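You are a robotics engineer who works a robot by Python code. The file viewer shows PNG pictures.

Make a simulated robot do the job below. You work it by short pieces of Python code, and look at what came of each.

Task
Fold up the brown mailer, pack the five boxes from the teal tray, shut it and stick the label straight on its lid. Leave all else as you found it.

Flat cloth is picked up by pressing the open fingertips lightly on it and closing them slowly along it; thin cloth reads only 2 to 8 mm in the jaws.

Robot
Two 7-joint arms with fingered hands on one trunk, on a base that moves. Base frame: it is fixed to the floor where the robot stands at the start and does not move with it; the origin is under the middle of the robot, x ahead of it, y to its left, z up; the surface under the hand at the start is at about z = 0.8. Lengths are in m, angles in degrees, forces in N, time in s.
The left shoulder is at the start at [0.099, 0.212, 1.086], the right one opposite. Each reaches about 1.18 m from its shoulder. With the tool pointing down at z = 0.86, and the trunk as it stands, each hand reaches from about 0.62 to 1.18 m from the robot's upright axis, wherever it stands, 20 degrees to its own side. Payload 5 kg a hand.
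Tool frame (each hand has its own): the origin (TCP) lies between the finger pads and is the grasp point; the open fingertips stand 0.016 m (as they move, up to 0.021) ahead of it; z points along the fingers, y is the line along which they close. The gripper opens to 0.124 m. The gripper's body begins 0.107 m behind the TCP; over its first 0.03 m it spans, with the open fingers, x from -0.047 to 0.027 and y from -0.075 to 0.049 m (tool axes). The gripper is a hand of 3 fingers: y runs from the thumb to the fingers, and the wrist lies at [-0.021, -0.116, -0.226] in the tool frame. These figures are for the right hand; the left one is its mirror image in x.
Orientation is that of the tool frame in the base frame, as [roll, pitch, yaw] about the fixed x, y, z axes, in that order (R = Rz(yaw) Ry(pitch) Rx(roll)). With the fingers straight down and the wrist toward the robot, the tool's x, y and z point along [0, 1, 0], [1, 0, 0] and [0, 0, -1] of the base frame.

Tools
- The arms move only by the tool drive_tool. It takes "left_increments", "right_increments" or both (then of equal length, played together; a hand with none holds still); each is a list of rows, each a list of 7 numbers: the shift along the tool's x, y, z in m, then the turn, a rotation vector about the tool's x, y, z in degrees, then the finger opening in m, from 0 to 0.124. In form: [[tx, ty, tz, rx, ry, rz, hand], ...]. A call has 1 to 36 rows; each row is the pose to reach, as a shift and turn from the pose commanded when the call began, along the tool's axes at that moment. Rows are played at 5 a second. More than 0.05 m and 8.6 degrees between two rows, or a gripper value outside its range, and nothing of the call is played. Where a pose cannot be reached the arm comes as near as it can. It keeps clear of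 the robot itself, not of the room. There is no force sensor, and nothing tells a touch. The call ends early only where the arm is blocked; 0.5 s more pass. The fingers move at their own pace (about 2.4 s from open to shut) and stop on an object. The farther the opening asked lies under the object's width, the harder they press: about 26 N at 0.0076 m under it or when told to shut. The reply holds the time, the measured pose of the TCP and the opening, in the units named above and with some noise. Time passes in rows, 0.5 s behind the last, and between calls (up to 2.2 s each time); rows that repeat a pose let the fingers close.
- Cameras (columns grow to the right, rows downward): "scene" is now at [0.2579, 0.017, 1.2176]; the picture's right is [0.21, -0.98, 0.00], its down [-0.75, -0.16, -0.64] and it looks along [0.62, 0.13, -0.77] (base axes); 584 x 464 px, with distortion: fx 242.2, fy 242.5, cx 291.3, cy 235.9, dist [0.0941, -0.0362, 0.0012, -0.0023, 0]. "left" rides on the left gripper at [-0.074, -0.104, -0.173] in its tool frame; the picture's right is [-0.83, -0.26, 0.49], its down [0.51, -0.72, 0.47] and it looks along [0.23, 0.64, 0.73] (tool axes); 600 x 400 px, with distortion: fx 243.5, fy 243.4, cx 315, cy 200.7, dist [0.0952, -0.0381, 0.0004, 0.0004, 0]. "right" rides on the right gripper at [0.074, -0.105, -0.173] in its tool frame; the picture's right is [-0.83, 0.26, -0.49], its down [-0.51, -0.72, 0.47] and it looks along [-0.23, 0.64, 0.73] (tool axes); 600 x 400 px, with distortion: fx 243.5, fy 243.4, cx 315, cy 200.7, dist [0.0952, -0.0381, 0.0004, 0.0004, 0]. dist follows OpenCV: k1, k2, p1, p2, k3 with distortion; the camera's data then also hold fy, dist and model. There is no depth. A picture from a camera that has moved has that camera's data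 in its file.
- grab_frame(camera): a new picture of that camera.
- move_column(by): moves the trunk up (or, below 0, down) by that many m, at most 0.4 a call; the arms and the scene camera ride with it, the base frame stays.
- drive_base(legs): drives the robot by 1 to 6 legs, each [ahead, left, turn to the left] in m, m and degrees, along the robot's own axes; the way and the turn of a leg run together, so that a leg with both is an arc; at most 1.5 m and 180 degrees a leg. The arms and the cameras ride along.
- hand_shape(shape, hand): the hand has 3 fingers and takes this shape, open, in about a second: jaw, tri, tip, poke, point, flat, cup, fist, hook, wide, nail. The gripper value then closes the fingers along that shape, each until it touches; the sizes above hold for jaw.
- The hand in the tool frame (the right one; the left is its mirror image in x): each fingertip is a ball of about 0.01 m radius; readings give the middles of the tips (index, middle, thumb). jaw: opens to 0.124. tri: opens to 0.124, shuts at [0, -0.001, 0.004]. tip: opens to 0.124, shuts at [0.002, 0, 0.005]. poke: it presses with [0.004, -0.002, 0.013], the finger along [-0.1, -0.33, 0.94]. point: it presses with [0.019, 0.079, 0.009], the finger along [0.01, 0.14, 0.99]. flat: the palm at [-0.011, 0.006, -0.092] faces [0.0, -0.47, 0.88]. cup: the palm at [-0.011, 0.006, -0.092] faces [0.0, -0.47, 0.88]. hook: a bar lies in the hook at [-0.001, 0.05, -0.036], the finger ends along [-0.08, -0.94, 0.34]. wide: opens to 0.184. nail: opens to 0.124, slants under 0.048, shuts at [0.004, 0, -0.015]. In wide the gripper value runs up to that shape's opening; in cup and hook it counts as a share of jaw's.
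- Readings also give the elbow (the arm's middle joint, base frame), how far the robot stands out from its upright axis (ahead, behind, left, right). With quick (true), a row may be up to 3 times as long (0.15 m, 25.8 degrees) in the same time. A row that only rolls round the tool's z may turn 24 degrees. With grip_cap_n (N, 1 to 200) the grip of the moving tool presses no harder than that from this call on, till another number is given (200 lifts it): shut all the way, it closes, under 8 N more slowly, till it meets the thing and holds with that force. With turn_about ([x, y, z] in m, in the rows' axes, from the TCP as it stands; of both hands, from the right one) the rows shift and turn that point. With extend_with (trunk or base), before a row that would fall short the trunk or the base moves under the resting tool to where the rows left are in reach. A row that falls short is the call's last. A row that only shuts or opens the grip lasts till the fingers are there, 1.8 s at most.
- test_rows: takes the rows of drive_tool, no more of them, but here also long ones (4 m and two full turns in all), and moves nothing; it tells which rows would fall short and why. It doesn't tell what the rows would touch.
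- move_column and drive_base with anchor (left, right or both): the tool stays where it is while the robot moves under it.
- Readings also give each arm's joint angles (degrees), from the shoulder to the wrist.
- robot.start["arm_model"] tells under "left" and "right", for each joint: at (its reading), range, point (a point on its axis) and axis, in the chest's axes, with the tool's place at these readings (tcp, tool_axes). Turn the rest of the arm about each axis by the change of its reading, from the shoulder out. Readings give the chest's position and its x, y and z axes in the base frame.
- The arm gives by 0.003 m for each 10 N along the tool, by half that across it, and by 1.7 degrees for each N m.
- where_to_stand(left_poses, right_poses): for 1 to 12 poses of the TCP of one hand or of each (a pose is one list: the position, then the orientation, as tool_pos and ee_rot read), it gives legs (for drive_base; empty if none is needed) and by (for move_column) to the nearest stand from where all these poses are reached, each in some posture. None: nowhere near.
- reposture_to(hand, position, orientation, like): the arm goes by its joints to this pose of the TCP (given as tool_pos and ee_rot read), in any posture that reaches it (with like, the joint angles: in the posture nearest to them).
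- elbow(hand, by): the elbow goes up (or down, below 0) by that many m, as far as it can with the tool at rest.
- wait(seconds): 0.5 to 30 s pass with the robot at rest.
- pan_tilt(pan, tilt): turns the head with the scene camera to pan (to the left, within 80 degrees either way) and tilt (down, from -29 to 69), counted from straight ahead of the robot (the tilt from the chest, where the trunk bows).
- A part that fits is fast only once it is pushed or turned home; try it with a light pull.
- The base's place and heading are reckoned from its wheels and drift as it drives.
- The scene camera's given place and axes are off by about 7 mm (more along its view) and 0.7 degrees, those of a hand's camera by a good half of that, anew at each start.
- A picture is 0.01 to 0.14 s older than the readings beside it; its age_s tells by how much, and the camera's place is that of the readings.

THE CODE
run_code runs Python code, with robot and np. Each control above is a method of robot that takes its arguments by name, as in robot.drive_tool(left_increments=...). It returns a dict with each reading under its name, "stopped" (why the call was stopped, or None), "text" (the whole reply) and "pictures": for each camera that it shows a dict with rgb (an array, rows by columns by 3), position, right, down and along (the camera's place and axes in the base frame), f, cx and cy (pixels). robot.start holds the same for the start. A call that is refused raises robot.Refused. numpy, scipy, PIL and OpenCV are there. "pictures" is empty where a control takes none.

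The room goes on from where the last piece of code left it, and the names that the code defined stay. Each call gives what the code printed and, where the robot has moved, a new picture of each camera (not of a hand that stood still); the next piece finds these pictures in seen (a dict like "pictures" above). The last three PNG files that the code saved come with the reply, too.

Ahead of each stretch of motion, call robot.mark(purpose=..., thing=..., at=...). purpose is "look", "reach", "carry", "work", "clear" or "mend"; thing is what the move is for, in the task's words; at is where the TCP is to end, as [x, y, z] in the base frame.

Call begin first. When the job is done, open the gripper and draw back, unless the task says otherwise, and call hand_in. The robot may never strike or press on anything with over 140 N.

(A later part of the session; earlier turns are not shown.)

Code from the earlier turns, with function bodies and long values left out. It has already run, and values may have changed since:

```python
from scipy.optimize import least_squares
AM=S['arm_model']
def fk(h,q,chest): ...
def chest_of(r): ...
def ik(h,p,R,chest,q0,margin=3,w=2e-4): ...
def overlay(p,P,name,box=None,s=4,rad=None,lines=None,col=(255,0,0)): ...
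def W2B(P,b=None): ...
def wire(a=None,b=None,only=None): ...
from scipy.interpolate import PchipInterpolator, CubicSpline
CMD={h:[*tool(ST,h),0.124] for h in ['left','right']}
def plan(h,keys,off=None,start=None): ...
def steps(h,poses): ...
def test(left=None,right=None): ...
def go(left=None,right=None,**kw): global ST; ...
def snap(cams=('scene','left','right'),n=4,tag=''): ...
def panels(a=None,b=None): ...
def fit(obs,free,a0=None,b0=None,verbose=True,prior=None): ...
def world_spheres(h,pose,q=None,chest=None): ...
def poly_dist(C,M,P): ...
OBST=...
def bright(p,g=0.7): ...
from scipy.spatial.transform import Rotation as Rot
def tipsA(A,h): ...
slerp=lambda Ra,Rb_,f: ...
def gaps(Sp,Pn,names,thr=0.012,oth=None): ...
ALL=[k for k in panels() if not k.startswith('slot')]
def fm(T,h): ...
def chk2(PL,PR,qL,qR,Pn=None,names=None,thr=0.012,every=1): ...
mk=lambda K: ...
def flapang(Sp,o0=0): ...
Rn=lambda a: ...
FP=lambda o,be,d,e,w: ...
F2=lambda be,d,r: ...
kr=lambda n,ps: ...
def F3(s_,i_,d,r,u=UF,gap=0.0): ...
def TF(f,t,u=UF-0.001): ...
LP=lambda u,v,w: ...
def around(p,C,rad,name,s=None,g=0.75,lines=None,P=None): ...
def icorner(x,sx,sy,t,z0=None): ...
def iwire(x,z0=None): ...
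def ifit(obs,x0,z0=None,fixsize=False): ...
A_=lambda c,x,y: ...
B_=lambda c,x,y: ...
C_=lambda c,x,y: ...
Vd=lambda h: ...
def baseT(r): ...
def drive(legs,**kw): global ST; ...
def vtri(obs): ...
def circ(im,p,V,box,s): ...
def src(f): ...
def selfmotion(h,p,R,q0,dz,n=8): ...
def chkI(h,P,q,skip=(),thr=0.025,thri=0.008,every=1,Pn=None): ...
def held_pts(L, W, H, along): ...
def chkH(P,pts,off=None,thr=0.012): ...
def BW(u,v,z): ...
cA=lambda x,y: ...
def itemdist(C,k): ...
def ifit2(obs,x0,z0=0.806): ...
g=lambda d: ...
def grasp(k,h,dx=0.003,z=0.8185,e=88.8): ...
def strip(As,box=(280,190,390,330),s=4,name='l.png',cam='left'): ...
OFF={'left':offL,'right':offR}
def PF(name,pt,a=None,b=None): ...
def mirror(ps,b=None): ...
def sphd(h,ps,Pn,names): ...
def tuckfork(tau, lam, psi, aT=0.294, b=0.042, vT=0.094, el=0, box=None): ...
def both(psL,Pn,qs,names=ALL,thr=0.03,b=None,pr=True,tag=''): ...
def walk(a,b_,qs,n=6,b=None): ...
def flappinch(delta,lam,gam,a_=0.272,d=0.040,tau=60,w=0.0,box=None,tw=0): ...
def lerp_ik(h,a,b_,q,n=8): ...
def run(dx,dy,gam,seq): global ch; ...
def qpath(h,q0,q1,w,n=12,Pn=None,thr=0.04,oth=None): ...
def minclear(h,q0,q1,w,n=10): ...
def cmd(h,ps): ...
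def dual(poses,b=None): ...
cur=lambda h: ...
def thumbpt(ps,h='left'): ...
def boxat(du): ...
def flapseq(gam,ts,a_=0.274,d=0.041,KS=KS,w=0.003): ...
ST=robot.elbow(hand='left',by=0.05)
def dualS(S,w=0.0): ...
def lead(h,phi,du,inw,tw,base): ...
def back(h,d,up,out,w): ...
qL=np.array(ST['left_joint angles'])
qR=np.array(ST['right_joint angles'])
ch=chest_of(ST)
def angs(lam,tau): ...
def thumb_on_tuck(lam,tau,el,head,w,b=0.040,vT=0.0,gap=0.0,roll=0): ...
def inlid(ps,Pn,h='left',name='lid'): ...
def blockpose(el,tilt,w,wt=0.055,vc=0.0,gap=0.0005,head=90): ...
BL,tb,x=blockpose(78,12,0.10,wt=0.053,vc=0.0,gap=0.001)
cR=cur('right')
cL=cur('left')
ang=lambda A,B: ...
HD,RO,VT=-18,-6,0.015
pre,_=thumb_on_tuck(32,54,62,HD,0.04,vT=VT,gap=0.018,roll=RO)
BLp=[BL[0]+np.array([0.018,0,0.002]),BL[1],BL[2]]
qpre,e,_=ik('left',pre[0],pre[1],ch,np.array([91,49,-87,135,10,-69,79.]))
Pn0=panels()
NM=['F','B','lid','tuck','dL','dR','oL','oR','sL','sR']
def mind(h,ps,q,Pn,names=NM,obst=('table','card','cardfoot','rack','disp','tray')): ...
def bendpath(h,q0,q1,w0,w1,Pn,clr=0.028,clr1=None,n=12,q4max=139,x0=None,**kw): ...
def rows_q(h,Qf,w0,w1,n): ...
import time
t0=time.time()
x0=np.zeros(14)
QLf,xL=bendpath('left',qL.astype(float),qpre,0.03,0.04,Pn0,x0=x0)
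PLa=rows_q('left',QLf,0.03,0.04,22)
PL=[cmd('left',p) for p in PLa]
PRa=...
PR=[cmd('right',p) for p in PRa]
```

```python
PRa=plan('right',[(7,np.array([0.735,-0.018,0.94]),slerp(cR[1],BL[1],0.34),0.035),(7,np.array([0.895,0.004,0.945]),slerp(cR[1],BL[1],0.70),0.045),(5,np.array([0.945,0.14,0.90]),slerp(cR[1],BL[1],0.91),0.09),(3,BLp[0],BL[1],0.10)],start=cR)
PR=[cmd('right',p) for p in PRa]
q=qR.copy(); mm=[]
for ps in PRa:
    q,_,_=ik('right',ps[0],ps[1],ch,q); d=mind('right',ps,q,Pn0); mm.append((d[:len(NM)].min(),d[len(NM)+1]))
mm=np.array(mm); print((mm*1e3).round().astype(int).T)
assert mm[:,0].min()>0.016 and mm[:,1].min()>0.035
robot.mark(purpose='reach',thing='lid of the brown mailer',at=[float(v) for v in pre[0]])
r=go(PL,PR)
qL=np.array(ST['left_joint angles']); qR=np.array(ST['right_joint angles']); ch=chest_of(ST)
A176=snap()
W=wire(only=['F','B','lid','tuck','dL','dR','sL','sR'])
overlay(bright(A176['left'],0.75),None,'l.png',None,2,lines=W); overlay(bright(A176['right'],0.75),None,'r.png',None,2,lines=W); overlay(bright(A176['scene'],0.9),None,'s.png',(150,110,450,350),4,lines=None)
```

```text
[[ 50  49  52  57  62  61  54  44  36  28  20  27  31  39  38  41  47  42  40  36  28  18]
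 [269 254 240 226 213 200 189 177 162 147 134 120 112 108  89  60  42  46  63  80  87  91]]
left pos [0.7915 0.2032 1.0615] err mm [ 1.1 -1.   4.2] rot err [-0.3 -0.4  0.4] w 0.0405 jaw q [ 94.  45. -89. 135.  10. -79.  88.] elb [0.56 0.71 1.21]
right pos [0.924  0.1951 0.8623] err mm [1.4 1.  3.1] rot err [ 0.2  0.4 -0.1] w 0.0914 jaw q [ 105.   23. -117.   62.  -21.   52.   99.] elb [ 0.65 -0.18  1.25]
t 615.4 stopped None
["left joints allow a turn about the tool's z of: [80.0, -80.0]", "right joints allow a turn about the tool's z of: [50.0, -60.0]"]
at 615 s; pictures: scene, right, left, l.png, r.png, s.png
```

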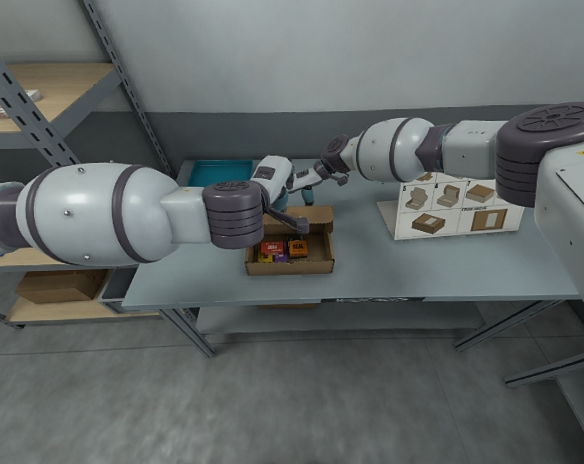

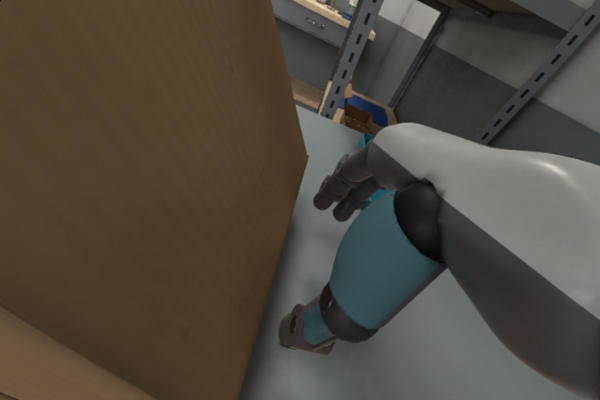

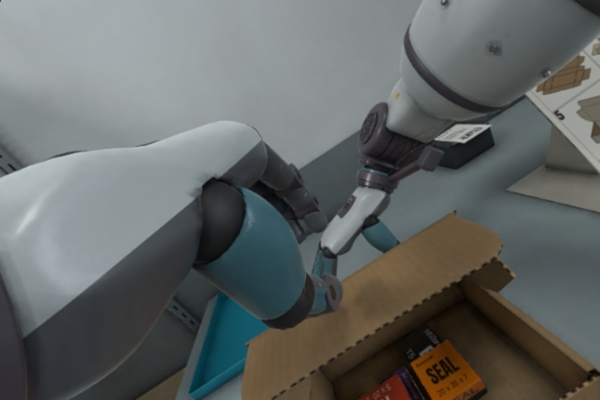

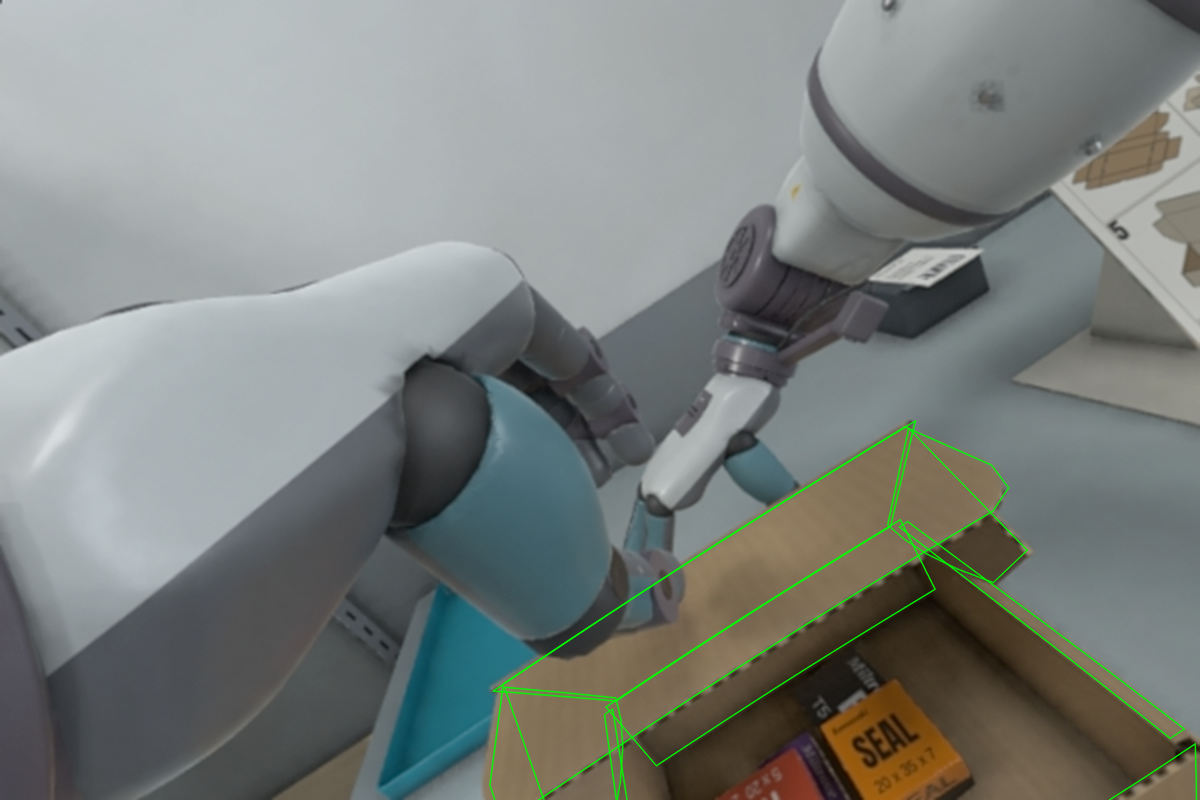

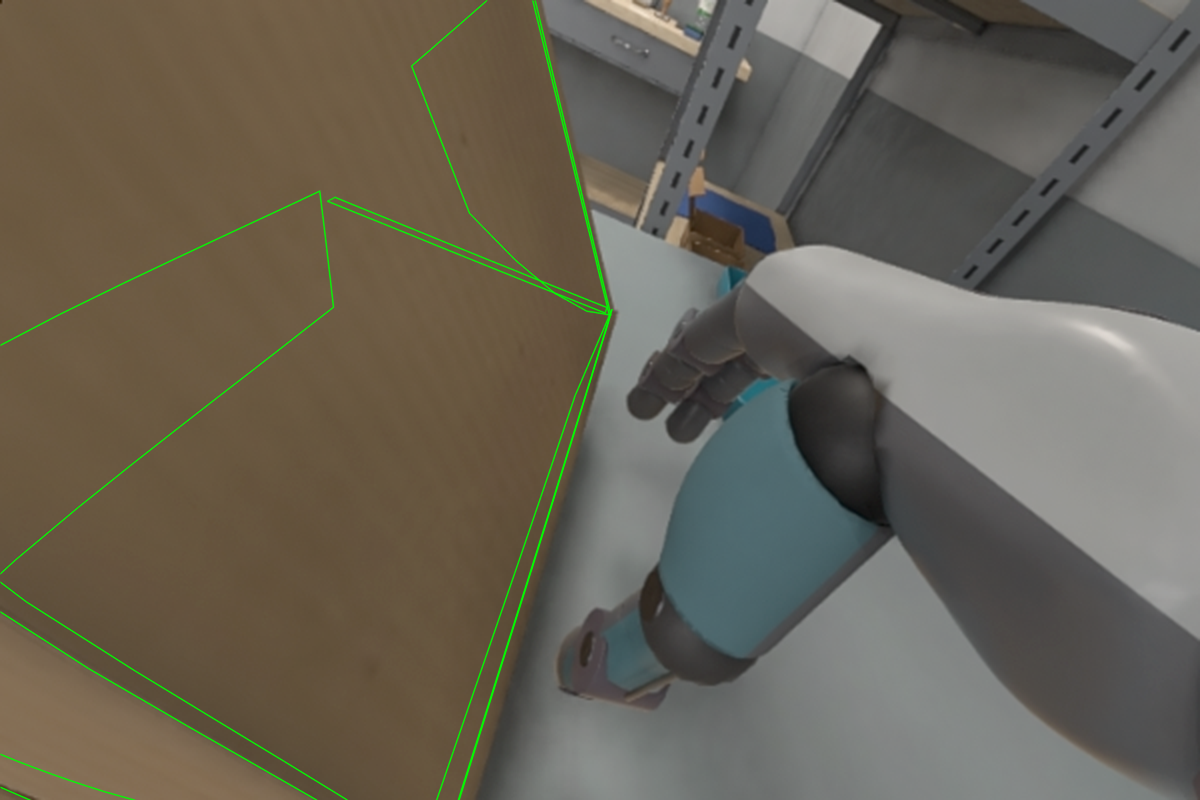

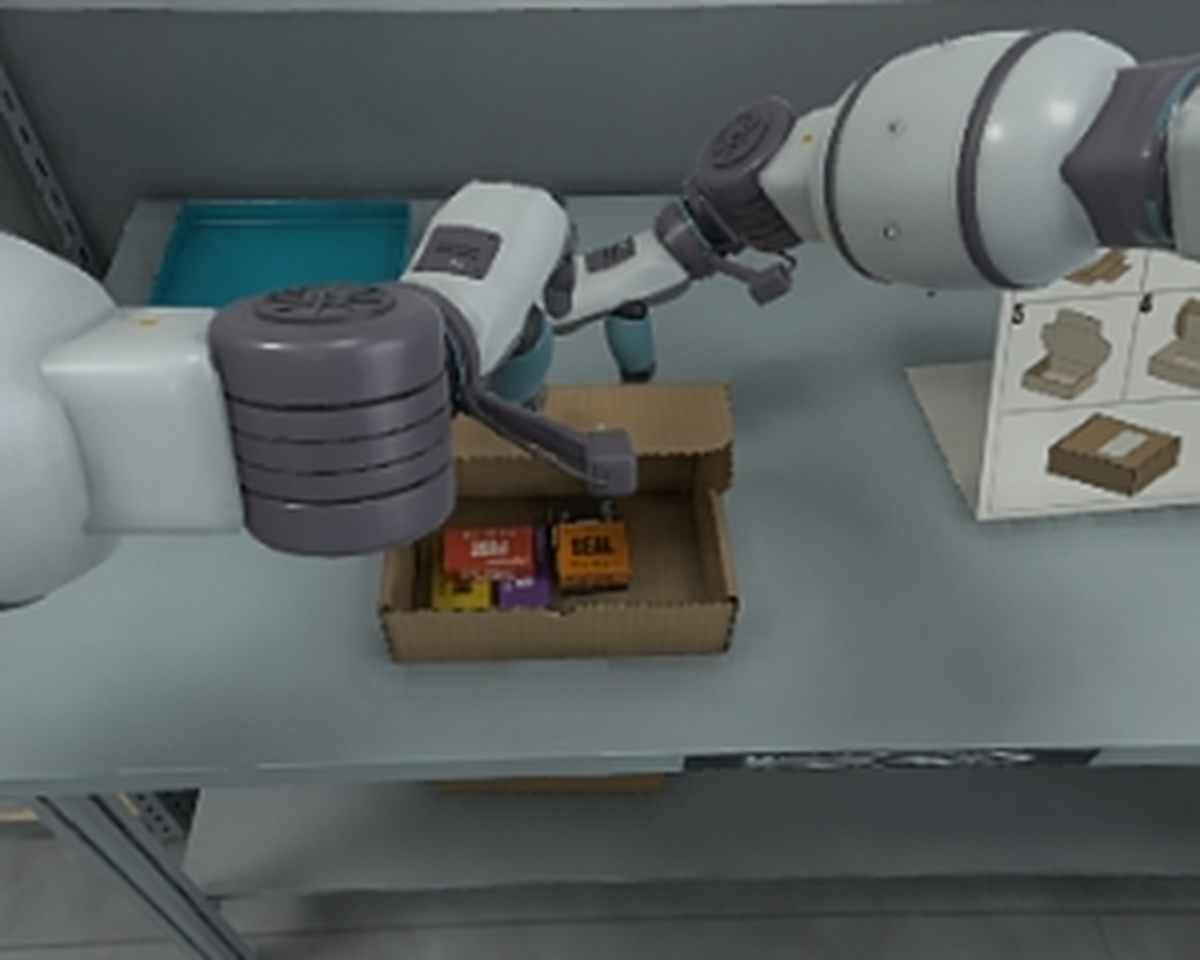

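```python
KEY=np.array([[32,54,62,0.052,0.040],[44,59,60,0.0495,0.040],[52,72,57,0.0465,0.040],[56,89,53,0.043,0.039],[59,104,49,0.040,0.0375],[64,105,45,0.040,0.0375],[71,105,40,0.040,0.0375]])
KT=np.array([0,4,8,12,16,19,23.])
KI=PchipInterpolator(KT,KEY)
def forkat(t):
    lam,tau,el,b,w=KI(t); return thumb_on_tuck(lam,tau,el,HD,w,b=b,vT=VT,roll=RO)
seq=[forkat(t) for t in range(0,24)]
c0=cur('left'); f0=seq[0][0]
app=[[c0[0]+(f0[0]-c0[0])*f,slerp(c0[1],f0[1],f),0.04] for f in (0.3,0.7)]
PLall=[cmd('left',p) for p in app+[s[0] for s in seq]]; PNall=[Pn0]*2+[s[1] for s in seq]
cR=cur('right'); PR=[cmd('right',[cR[0]+(BL[0]-cR[0])*f,BL[1],0.10]) for f in (0.35,0.7,0.92,1.0)]
print(steps('left',PLall))
q1,q2=chk2(PLall,PR,qL,qR,Pn=PNall,thr=0.015,every=2)
```

```text
(np.float64(0.012029093537263327), np.float64(1.3830386761893592))
0 L [ 94  45 -90 135  10 -79  88] 0.0 {'th-tuck': 11} R [ 105   24 -117   64  -21   51   99] 0.0 {'in-B': 13, 'in-lid': 14, 'th-B': 12, 'th-lid': 12}
2 L [ 93  45 -91 136   8 -79  88] 0.0 {'th-tuck': 0} R [ 105   25 -118   66  -21   49  100] 0.0 {'in-B': 3, 'in-lid': 4, 'th-B': 1, 'th-lid': 2}
4 L [ 91  45 -92 137   3 -80  90] 0.0 {'th-tuck': 0} R [ 105   25 -118   67  -21   49  100] 0.0 {'in-B': 1, 'in-lid': 3, 'th-B': 0, 'th-lid': 1}
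6 L [ 88  45 -94 137  -1 -81  91] 0.0 {'th-tuck': 0} R [ 105   25 -118   67  -21   49  100] 0.0 {'in-B': 1, 'in-lid': 3, 'th-B': 0, 'th-lid': 1}
8 L [ 86  45 -95 137  -6 -81  92] 0.0 {'in-lid': 11, 'in-tuck': 11, 'mi-lid': 11, 'mi-tuck': 11, 'th-tuck': 0} R [ 105   25 -118   67  -21   49  100] 0.0 {'in-B': 1, 'in-lid': 3, 'th-B': 0, 'th-lid': 1}
10 L [ 84  45 -97 137 -11 -80  94] 0.0 {'in-lid': 5, 'in-tuck': 5, 'mi-lid': 6, 'mi-tuck': 6, 'th-tuck': 0} R [ 105   25 -118   67  -21   49  100] 0.0 {'in-B': 1, 'in-lid': 3, 'th-B': 0, 'th-lid': 1}
12 L [ 83  45 -98 136 -16 -80  95] 0.0 {'in-lid': 1, 'in-tuck': 1, 'mi-lid': 3, 'mi-tuck': 4, 'th-tuck': 0} R [ 105   25 -118   67  -21   49  100] 0.0 {'in-B': 1, 'in-lid': 3, 'th-B': 0, 'th-lid': 1}
14 L [ 81  45 -99 135 -20 -79  96] 0.0 {'in-lid': 0, 'in-tuck': 2, 'mi-lid': 2, 'mi-tuck': 6, 'th-tuck': 0} R [ 105   25 -118   67  -21   49  100] 0.0 {'in-B': 1, 'in-lid': 3, 'th-B': 0, 'th-lid': 1}
16 L [ 80  45 -99 134 -23 -78  98] 0.0 {'in-lid': 0, 'in-tuck': 5, 'mi-lid': 2, 'mi-tuck': 10, 'th-tuck': 0} R [ 105   25 -118   67  -21   49  100] 0.0 {'in-B': 1, 'in-lid': 3, 'th-B': 0, 'th-lid': 1}
18 L [  79   45 -100  133  -27  -78   99] 0.0 {'in-lid': 1, 'in-tuck': 8, 'mi-lid': 2, 'mi-tuck': 13, 'th-tuck': 0} R [ 105   25 -118   67  -21   49  100] 0.0 {'in-B': 1, 'in-lid': 3, 'th-B': 0, 'th-lid': 1}
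20 L [  78   45 -101  132  -33  -78  101] 0.0 {'in-lid': 1, 'in-tuck': 9, 'mi-lid': 2, 'mi-tuck': 14, 'th-tuck': 0} R [ 105   25 -118   67  -21   49  100] 0.0 {'in-B': 1, 'in-lid': 3, 'th-B': 0, 'th-lid': 1}
22 L [  76   45 -102  130  -38  -78  103] 0.0 {'in-lid': 1, 'in-tuck': 10, 'mi-lid': 1, 'th-tuck': 0} R [ 105   25 -118   67  -21   49  100] 0.0 {'in-B': 1, 'in-lid': 3, 'th-B': 0, 'th-lid': 1}
24 L [  74   45 -103  129  -43  -78  105] 0.0 {'in-lid': 0, 'in-tuck': 10, 'mi-lid': 1, 'th-F': 7, 'th-tuck': 0} R [ 105   25 -118   67  -21   49  100] 0.0 {'in-B': 1, 'in-lid': 3, 'th-B': 0, 'th-lid': 1}
25 L [  74   44 -104  128  -45  -79  106] 0.0 {'in-lid': 0, 'in-tuck': 11, 'mi-lid': 0, 'th-F': 2, 'th-tuck': 0} R [ 105   25 -118   67  -21   49  100] 0.0 {'in-B': 1, 'in-lid': 3, 'th-B': 0, 'th-lid': 1}
at 615 s; pictures: none, as the robot has not moved
```

```python
robot.mark(purpose='work',thing='lid of the brown mailer',at=[float(v) for v in seq[7][0][0]])
r=go(PLall[:10],PR)
qL=np.array(ST['left_joint angles']); qR=np.array(ST['right_joint angles'])
A177=snap(); print(KI(7))
lam,tau=KI(7)[:2]
W=wire(angs(lam,tau),only=['F','lid','tuck','dL','dR','sL','sR'])
overlay(bright(A177['left'],0.75),None,'l.png',None,2,lines=W); overlay(bright(A177['right'],0.75),None,'r.png',None,2,lines=W); overlay(bright(A177['scene'],0.9),None,'s.png',(220,180,360,290),8,lines=None)
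```

```text
left pos [0.7441 0.2025 0.9846] err mm [ 2.7 -1.   4.2] rot err [-0.  -0.2 -0.1] w 0.0408 jaw q [ 85.  45. -96. 137.  -9. -80.  93.] elb [0.53 0.72 1.15]
right pos [0.907  0.1956 0.8603] err mm [2.4 1.5 3.1] rot err [ 0.2  0.3 -0.1] w 0.0991 jaw q [ 105.   25. -117.   66.  -21.   49.  100.] elb [ 0.65 -0.19  1.25]
t 617.9 stopped None
["left joints allow a turn about the tool's z of: [100.0, -110.0]", "right joints allow a turn about the tool's z of: [50.0, -290.0]"]
[50.45   68.2354 57.8384  0.0473  0.04  ]
at 618 s; pictures: scene, right, left, l.png, r.png, s.png
```

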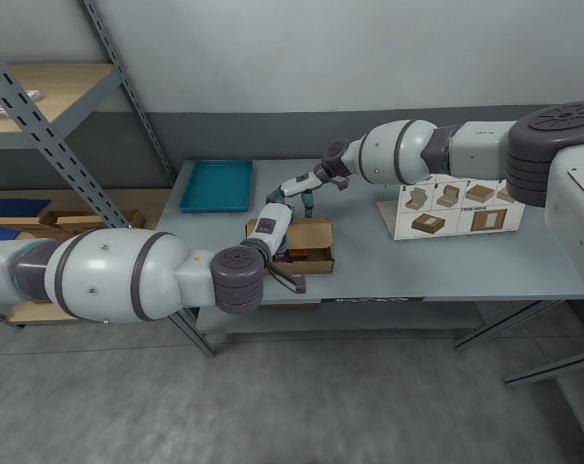

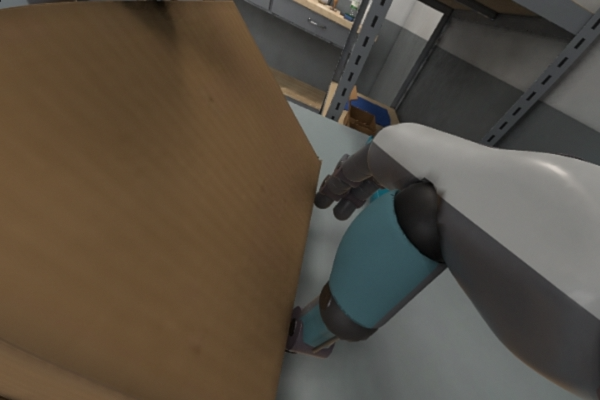

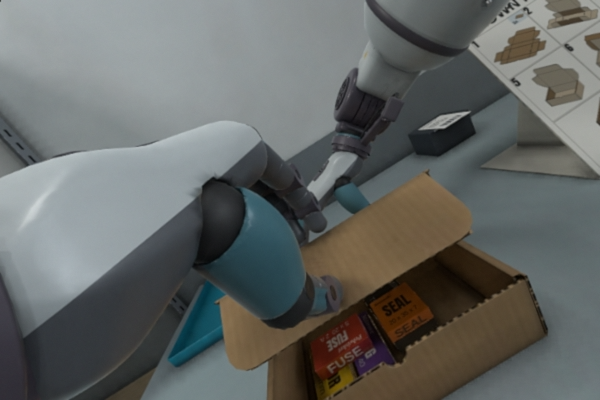

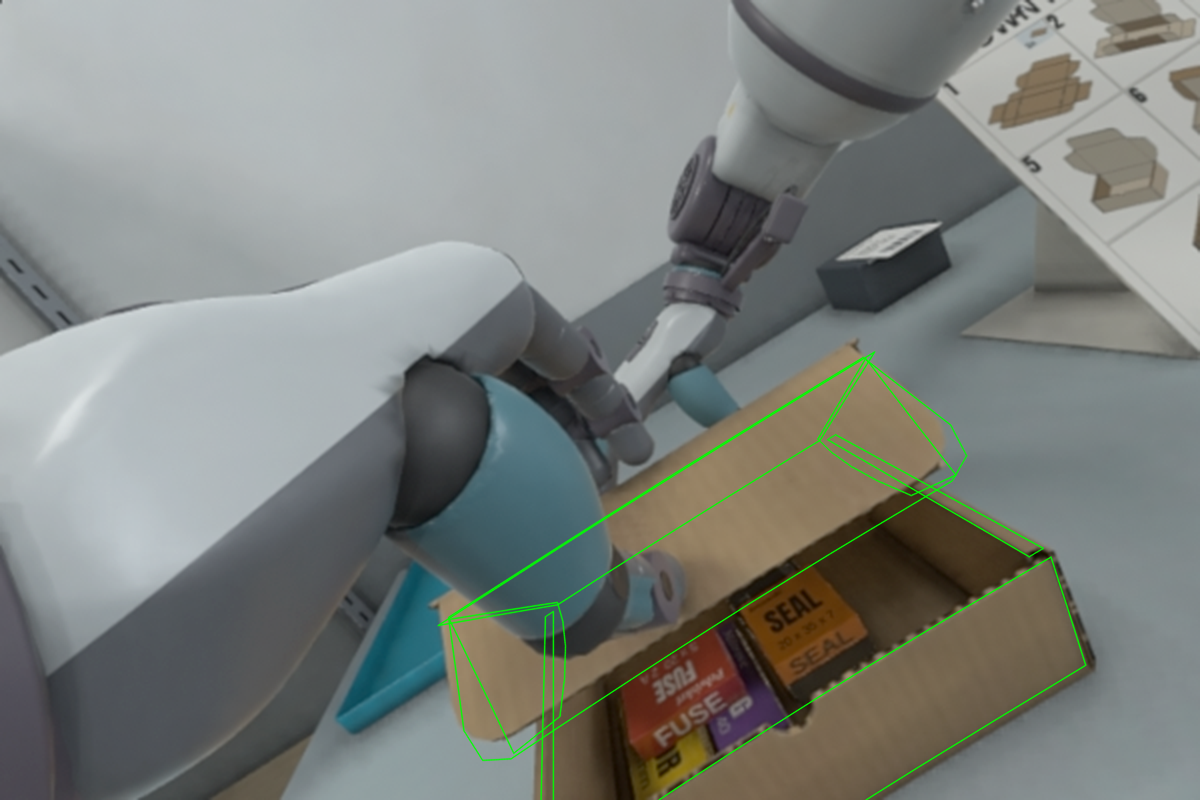

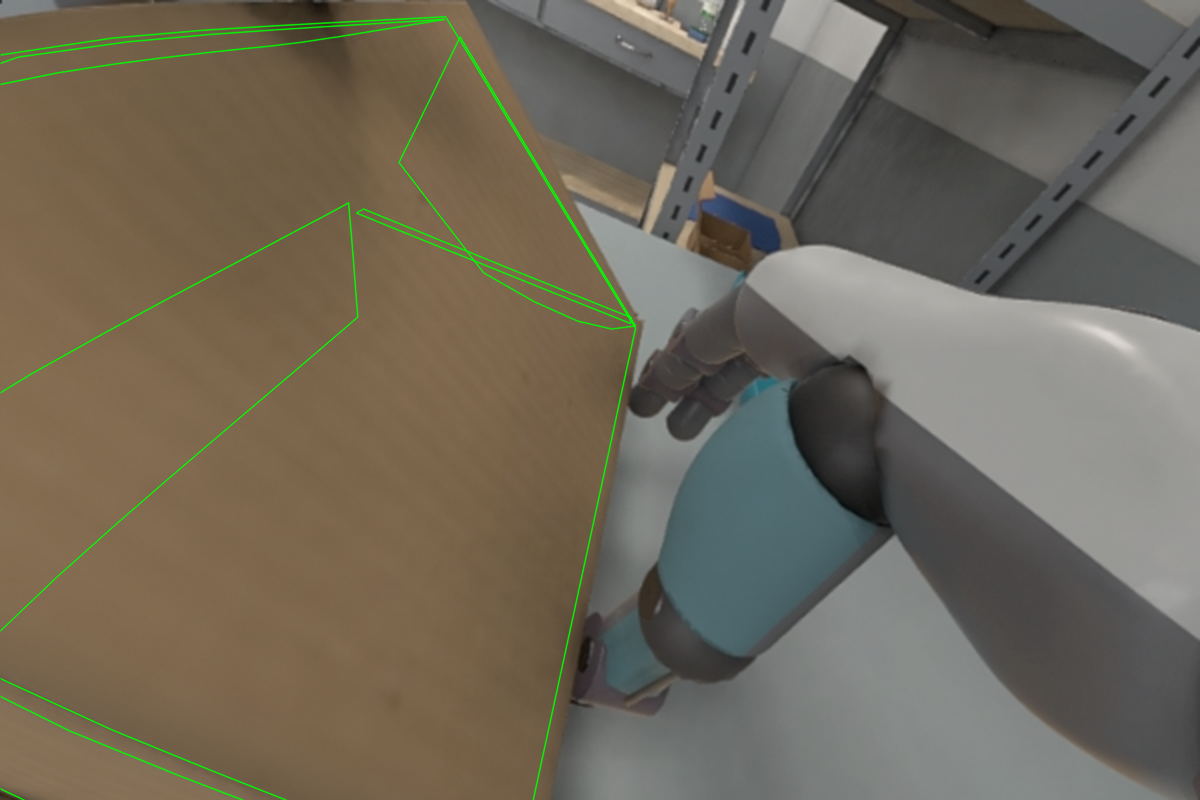

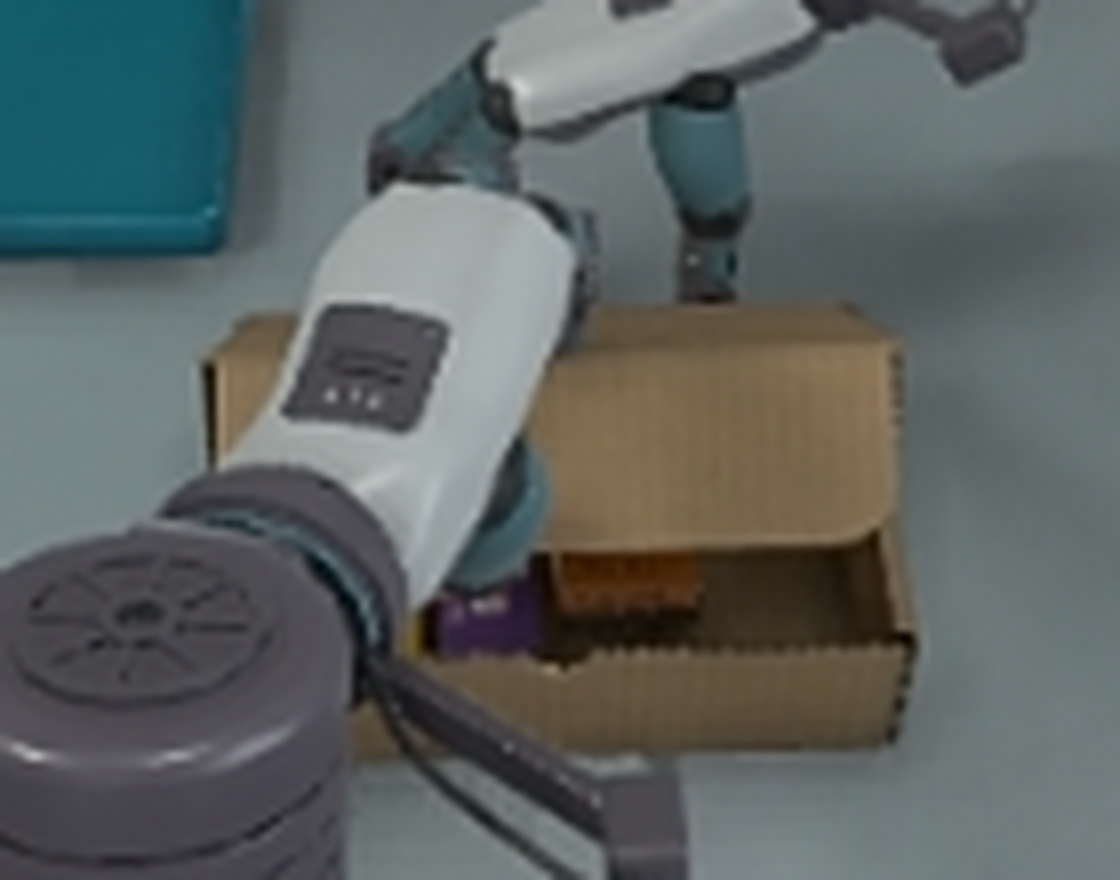

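```python
L2x=lambda x,y:np.array([(x+.5)/2-.5,(y+.5)/2-.5])
pl=A177['left']; pr=A177['right']
obs=[(pl,'lid',(0.315,-0.118,-0.0027),L2x(853,344)),(pl,'lid',(0.315,0.118,-0.0027),L2x(432,603)),
(pl,'tuck',((0.381,-0.09,-0.0027),(0.381,0.09,-0.0027)),L2x(860,515)),(pl,'tuck',((0.381,-0.09,-0.0027),(0.381,0.09,-0.0027)),L2x(700,612)),(pl,'tuck',((0.381,-0.09,-0.0027),(0.381,0.09,-0.0027)),L2x(560,703)),
(pr,'lid',(0.315,0.118,-0.0027),L2x(467,3)),
(pl,'F',((-0.155,-0.12,-0.0027),(-0.155,0.12,-0.0027)),L2x(1000,589)),(pl,'F',((-0.155,-0.12,-0.0027),(-0.155,0.12,-0.0027)),L2x(700,777))]
a,b=fit(obs,['lid','tuck','F'],a0=angs(48,70))
Pn=panels(a,b); tp=tipsA(A177,'left')
for n in ('lid','tuck'):
    M=Pn[n][0]; print(n,((tp-M[:3,3])@M[:3,:3]).round(4).tolist())
print(W2B(tipsA(A177,'right')).round(4))
overlay(bright(A177['left'],0.6),None,'l.png',(380,150,560,340),7,lines=None)
overlay(bright(A177['right'],0.7),None,'r.png',(0,300,200,400),6,lines=wire(a,b,only=['dR','sR','lid']))
```

```text
{'lid': (np.float64(49.0), np.float64(0.3)), 'tuck': (np.float64(78.8), np.float64(3.8)), 'F': (np.float64(87.3), np.float64(0.8))}
res [5.2 0.8 0.4 0.2 0.2 1.9 0.3 0.3]
lid [[0.3277, -0.0022, -0.0089], [0.3236, 0.0217, -0.0118], [0.3432, 0.0157, 0.0472]]
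tuck [[0.3101, -0.0022, -0.0153], [0.3065, 0.0217, -0.0119], [0.3682, 0.0157, -0.0197]]
[[ 0.0956  0.0595  0.067 ]
 [ 0.1192  0.0584  0.0616]
 [ 0.0948 -0.0588  0.0415]]
at 618 s; pictures: l.png, r.png
```

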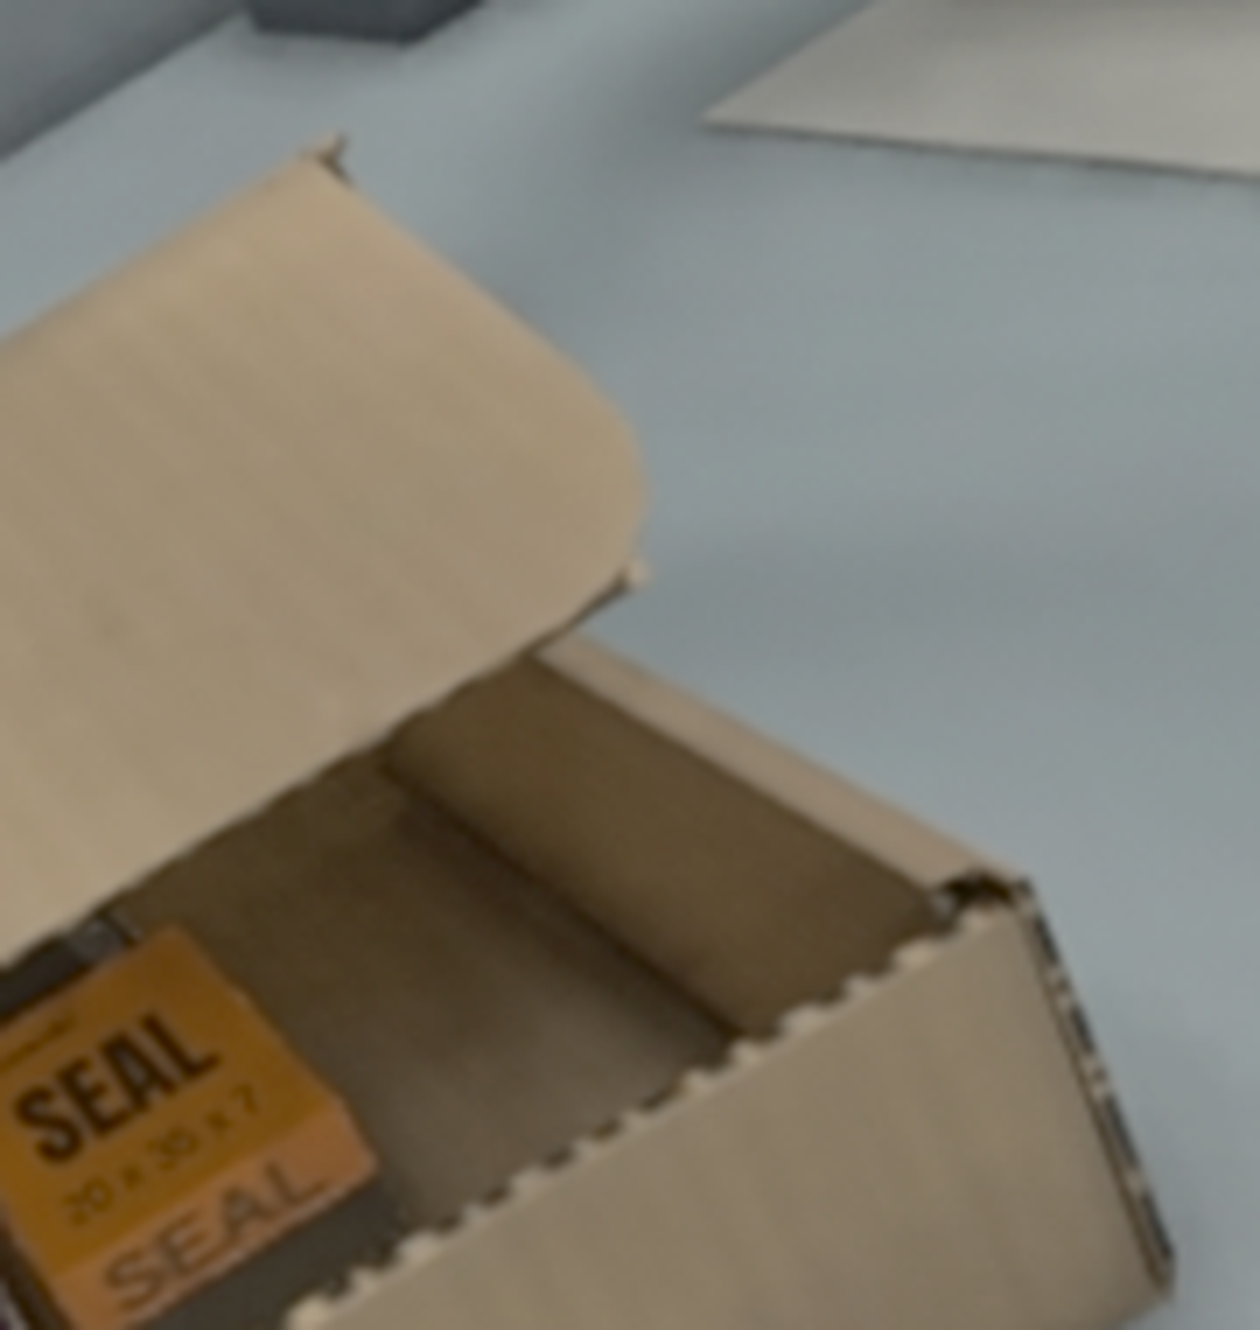

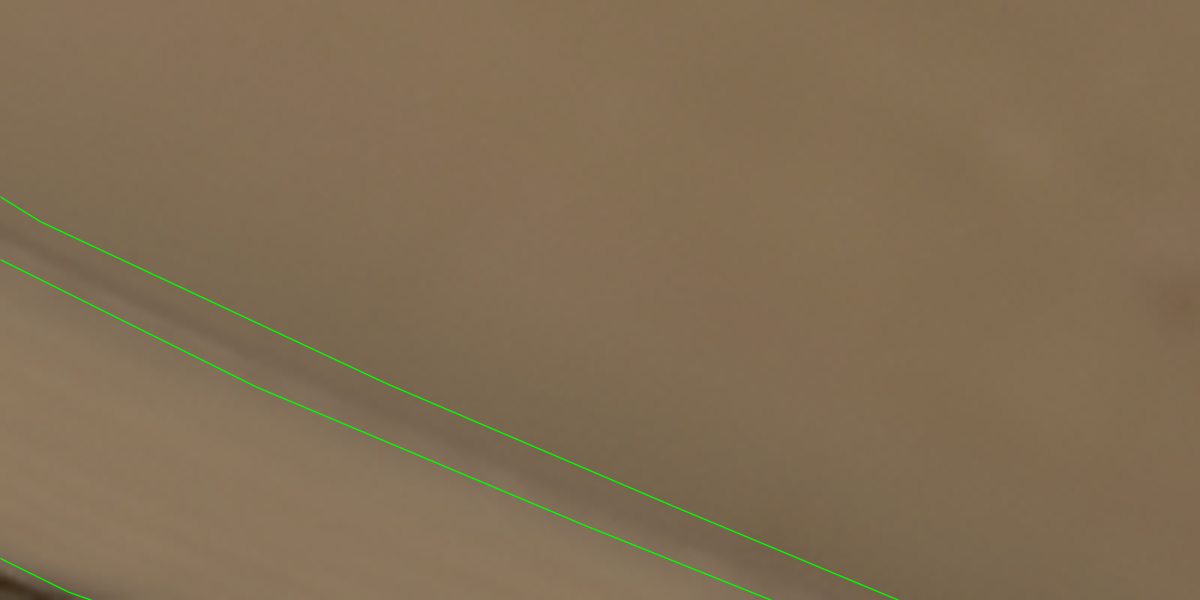

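```python
def fork(lam,tau,b,w,gapf=0.0,vT=VT,head=HD,x0=(55,RO)):
    # thumb on tuck at depth b, both fingertips gapf above the lid's outer face; opening given
    def f(x):
        ps,Pn=thumb_on_tuck(lam,tau,x[0],head,w,b=b,vT=vT,roll=x[1]); l=inlid(ps,Pn)
        return (l[:2,2]+0.0127+gapf)*1e3
    s=least_squares(f,[90-lam+28,x0[1]]); ps,Pn=thumb_on_tuck(lam,tau,s.x[0],head,w,b=b,vT=vT,roll=s.x[1]); return ps,Pn,s.x,inlid(ps,Pn)
for k in [(48.5,80,.052,.05,.004),(50,88,.051,.05,.001),(50,88,.051,.047,.001),(54,97,.046,.044,0),(58,105,.041,.038,0),(58,105,.041,.04,0),(70,105,.040,.038,0),(70,105,.038,.038,0)]:
    ps,Pn,x,l=fork(*k); print(k,x.round(1),l[:2].round(4).tolist())
```

```text
(48.5, 80, 0.052, 0.05, 0.004) [ 62.9 -12.6] [[0.3096, 0.0022, -0.0167], [0.3057, 0.0264, -0.0167]]
(50, 88, 0.051, 0.05, 0.001) [ 64.7 -12.5] [[0.2989, 0.0018, -0.0137], [0.2951, 0.026, -0.0137]]
(50, 88, 0.051, 0.047, 0.001) [ 58.8 -12. ] [[0.3066, 0.0024, -0.0137], [0.3023, 0.0265, -0.0137]]
(54, 97, 0.046, 0.044, 0) [ 58.8 -11.2] [[0.2962, 0.0018, -0.0127], [0.2917, 0.0258, -0.0127]]
(58, 105, 0.041, 0.038, 0) [52.4 -9.9] [[0.2958, 0.0021, -0.0127], [0.2906, 0.026, -0.0127]]
(58, 105, 0.041, 0.04, 0) [ 56.7 -10.2] [[0.2909, 0.0014, -0.0127], [0.286, 0.0254, -0.0127]]
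(70, 105, 0.04, 0.038, 0) [43.  -6.4] [[0.2945, 0.0006, -0.0127], [0.2882, 0.0243, -0.0127]]
(70, 105, 0.038, 0.038, 0) [47.3 -6.6] [[0.2912, -0.0002, -0.0127], [0.2851, 0.0236, -0.0127]]
at 618 s; pictures: none, as the robot has not moved
```

```python
offL=np.array([0.0012,-0.001,0.004]); OFF['left']=offL
S=[]
for lam,tau,b,w,el,ro in [(48.8,75,.052,.045,59.5,-7.5),(49,79.5,.052,.05,61.5,-9.5),(49.6,84,.0515,.05,62.8,-11)]:
    S.append(thumb_on_tuck(lam,tau,el,HD,w,b=b,vT=VT,roll=ro))
for k in [(50.4,88,.0515,.05,.0015),(51.6,91.5,.049,.0465,.0005),(53,95,.0485,.0465,0),(54.6,98.5,.045,.043,0),(56.2,101.5,.0455,.043,0),(58,104,.042,.0395,0),(60,105,.0418,.0395,0),(62,105,.0415,.0395,0)]:
    ps,Pn,x,l=fork(*k); S.append((ps,Pn)); print(k,x.round(1),l[:2,0].round(4))
PL=[cmd('left',s[0]) for s in S]; print(steps('left',PL))
print(np.round([np.r_[p[0],p[2]] for p in [CMD['left']]+PL],4))
chk2(PL,None,qL,qR,Pn=[s[1] for s in S],thr=0.012,every=2)
```

```text
(50.4, 88, 0.0515, 0.05, 0.0015) [ 62.3 -12.2] [0.3012 0.2971]
(51.6, 91.5, 0.049, 0.0465, 0.0005) [ 60.3 -11.8] [0.3005 0.2962]
(53, 95, 0.0485, 0.0465, 0) [ 59.9 -11.5] [0.2965 0.2921]
(54.6, 98.5, 0.045, 0.043, 0) [ 58.1 -11.1] [0.2956 0.2911]
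(56.2, 101.5, 0.0455, 0.043, 0) [ 55.  -10.5] [0.2948 0.2899]
(58, 104, 0.042, 0.0395, 0) [ 53.5 -10. ] [0.2947 0.2896]
(60, 105, 0.0418, 0.0395, 0) [51.9 -9.5] [0.2937 0.2884]
(62, 105, 0.0415, 0.0395, 0) [50.6 -8.9] [0.2932 0.2878]
(np.float64(0.006235320848859699), np.float64(3.2017601753444183))
[[0.7414 0.2035 0.9804 0.04  ]
 [0.7444 0.204  0.9765 0.045 ]
 [0.7488 0.2047 0.9722 0.05  ]
 [0.7508 0.2056 0.9664 0.05  ]
 [0.7518 0.2064 0.9611 0.05  ]
 [0.7516 0.2065 0.9573 0.0465]
 [0.7522 0.2064 0.9517 0.0465]
 [0.7523 0.2064 0.9481 0.043 ]
 [0.7513 0.2064 0.943  0.043 ]
 [0.7506 0.2065 0.9397 0.0395]
 [0.7492 0.2063 0.9345 0.0395]
 [0.7473 0.2061 0.9297 0.0395]]
0 L [ 85  45 -95 136  -6 -81  93] 0.0 {'in-lid': 3, 'in-tuck': 3, 'mi-lid': 4, 'mi-tuck': 4, 'th-tuck': 0} R [ 105   25 -117   67  -21   49  100] 0.0 {'in-B': 1, 'in-lid': 3, 'th-B': 0, 'th-lid': 1}
2 L [ 85  43 -94 135  -2 -83  94] 0.0 {'in-lid': 3, 'in-tuck': 6, 'mi-lid': 3, 'mi-tuck': 9, 'th-tuck': 0} R [ 105   25 -117   67  -21   49  100] 0.0 {'in-B': 1, 'in-lid': 3, 'th-B': 0, 'th-lid': 1}
4 L [ 83  43 -95 134  -7 -83  96] 0.0 {'in-lid': 0, 'in-tuck': 8, 'mi-lid': 1, 'mi-tuck': 11, 'th-tuck': 0} R [ 105   25 -117   67  -21   49  100] 0.0 {'in-B': 1, 'in-lid': 3, 'th-B': 0, 'th-lid': 1}
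6 L [ 82  44 -96 134 -11 -82  97] 0.0 {'in-lid': 0, 'in-tuck': 11, 'mi-lid': 0, 'th-tuck': 0} R [ 105   25 -117   67  -21   49  100] 0.0 {'in-B': 1, 'in-lid': 3, 'th-B': 0, 'th-lid': 1}
8 L [ 80  44 -98 133 -20 -80  99] 0.0 {'in-lid': 0, 'mi-lid': 0, 'th-tuck': 0} R [ 105   25 -117   67  -21   49  100] 0.0 {'in-B': 1, 'in-lid': 3, 'th-B': 0, 'th-lid': 1}
10 L [ 78  44 -99 132 -26 -80 100] 0.0 {'in-lid': 0, 'mi-lid': 0, 'th-tuck': 0} R [ 105   25 -117   67  -21   49  100] 0.0 {'in-B': 1, 'in-lid': 3, 'th-B': 0, 'th-lid': 1}
at 618 s; pictures: none, as the robot has not moved
```

```python
robot.mark(purpose='work',thing='lid of the brown mailer',at=[float(v) for v in S[6][0][0]])
r=go(PL[:7])
qL=np.array(ST['left_joint angles']); qR=np.array(ST['right_joint angles'])
A178=snap()
W=wire(angs(54.6,98.5),only=['F','lid','tuck','dL','dR','sL','sR'])
overlay(bright(A178['left'],0.7),None,'l.png',(180,130,600,400),3,lines=W); overlay(bright(A178['scene'],0.9),None,'s.png',(220,180,360,290),8,lines=None)
```

```text
left pos [0.7529 0.2069 0.9519] err mm [0.6 0.5 3.8] rot err [-0.5 -0.   0.1] w 0.0416 jaw q [ 82.  44. -96. 134. -11. -82.  98.] elb [0.53 0.71 1.13]
right pos [0.9068 0.1955 0.8608] err mm [2.2 1.4 3.6] rot err [ 0.2  0.3 -0.1] w 0.0991 jaw q [ 105.   25. -117.   66.  -21.   49.  100.] elb [ 0.65 -0.2   1.25]
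t 619.8 stopped None
["left joints allow a turn about the tool's z of: [110.0, -50.0]"]
at 620 s; pictures: scene, left, l.png, s.png
```

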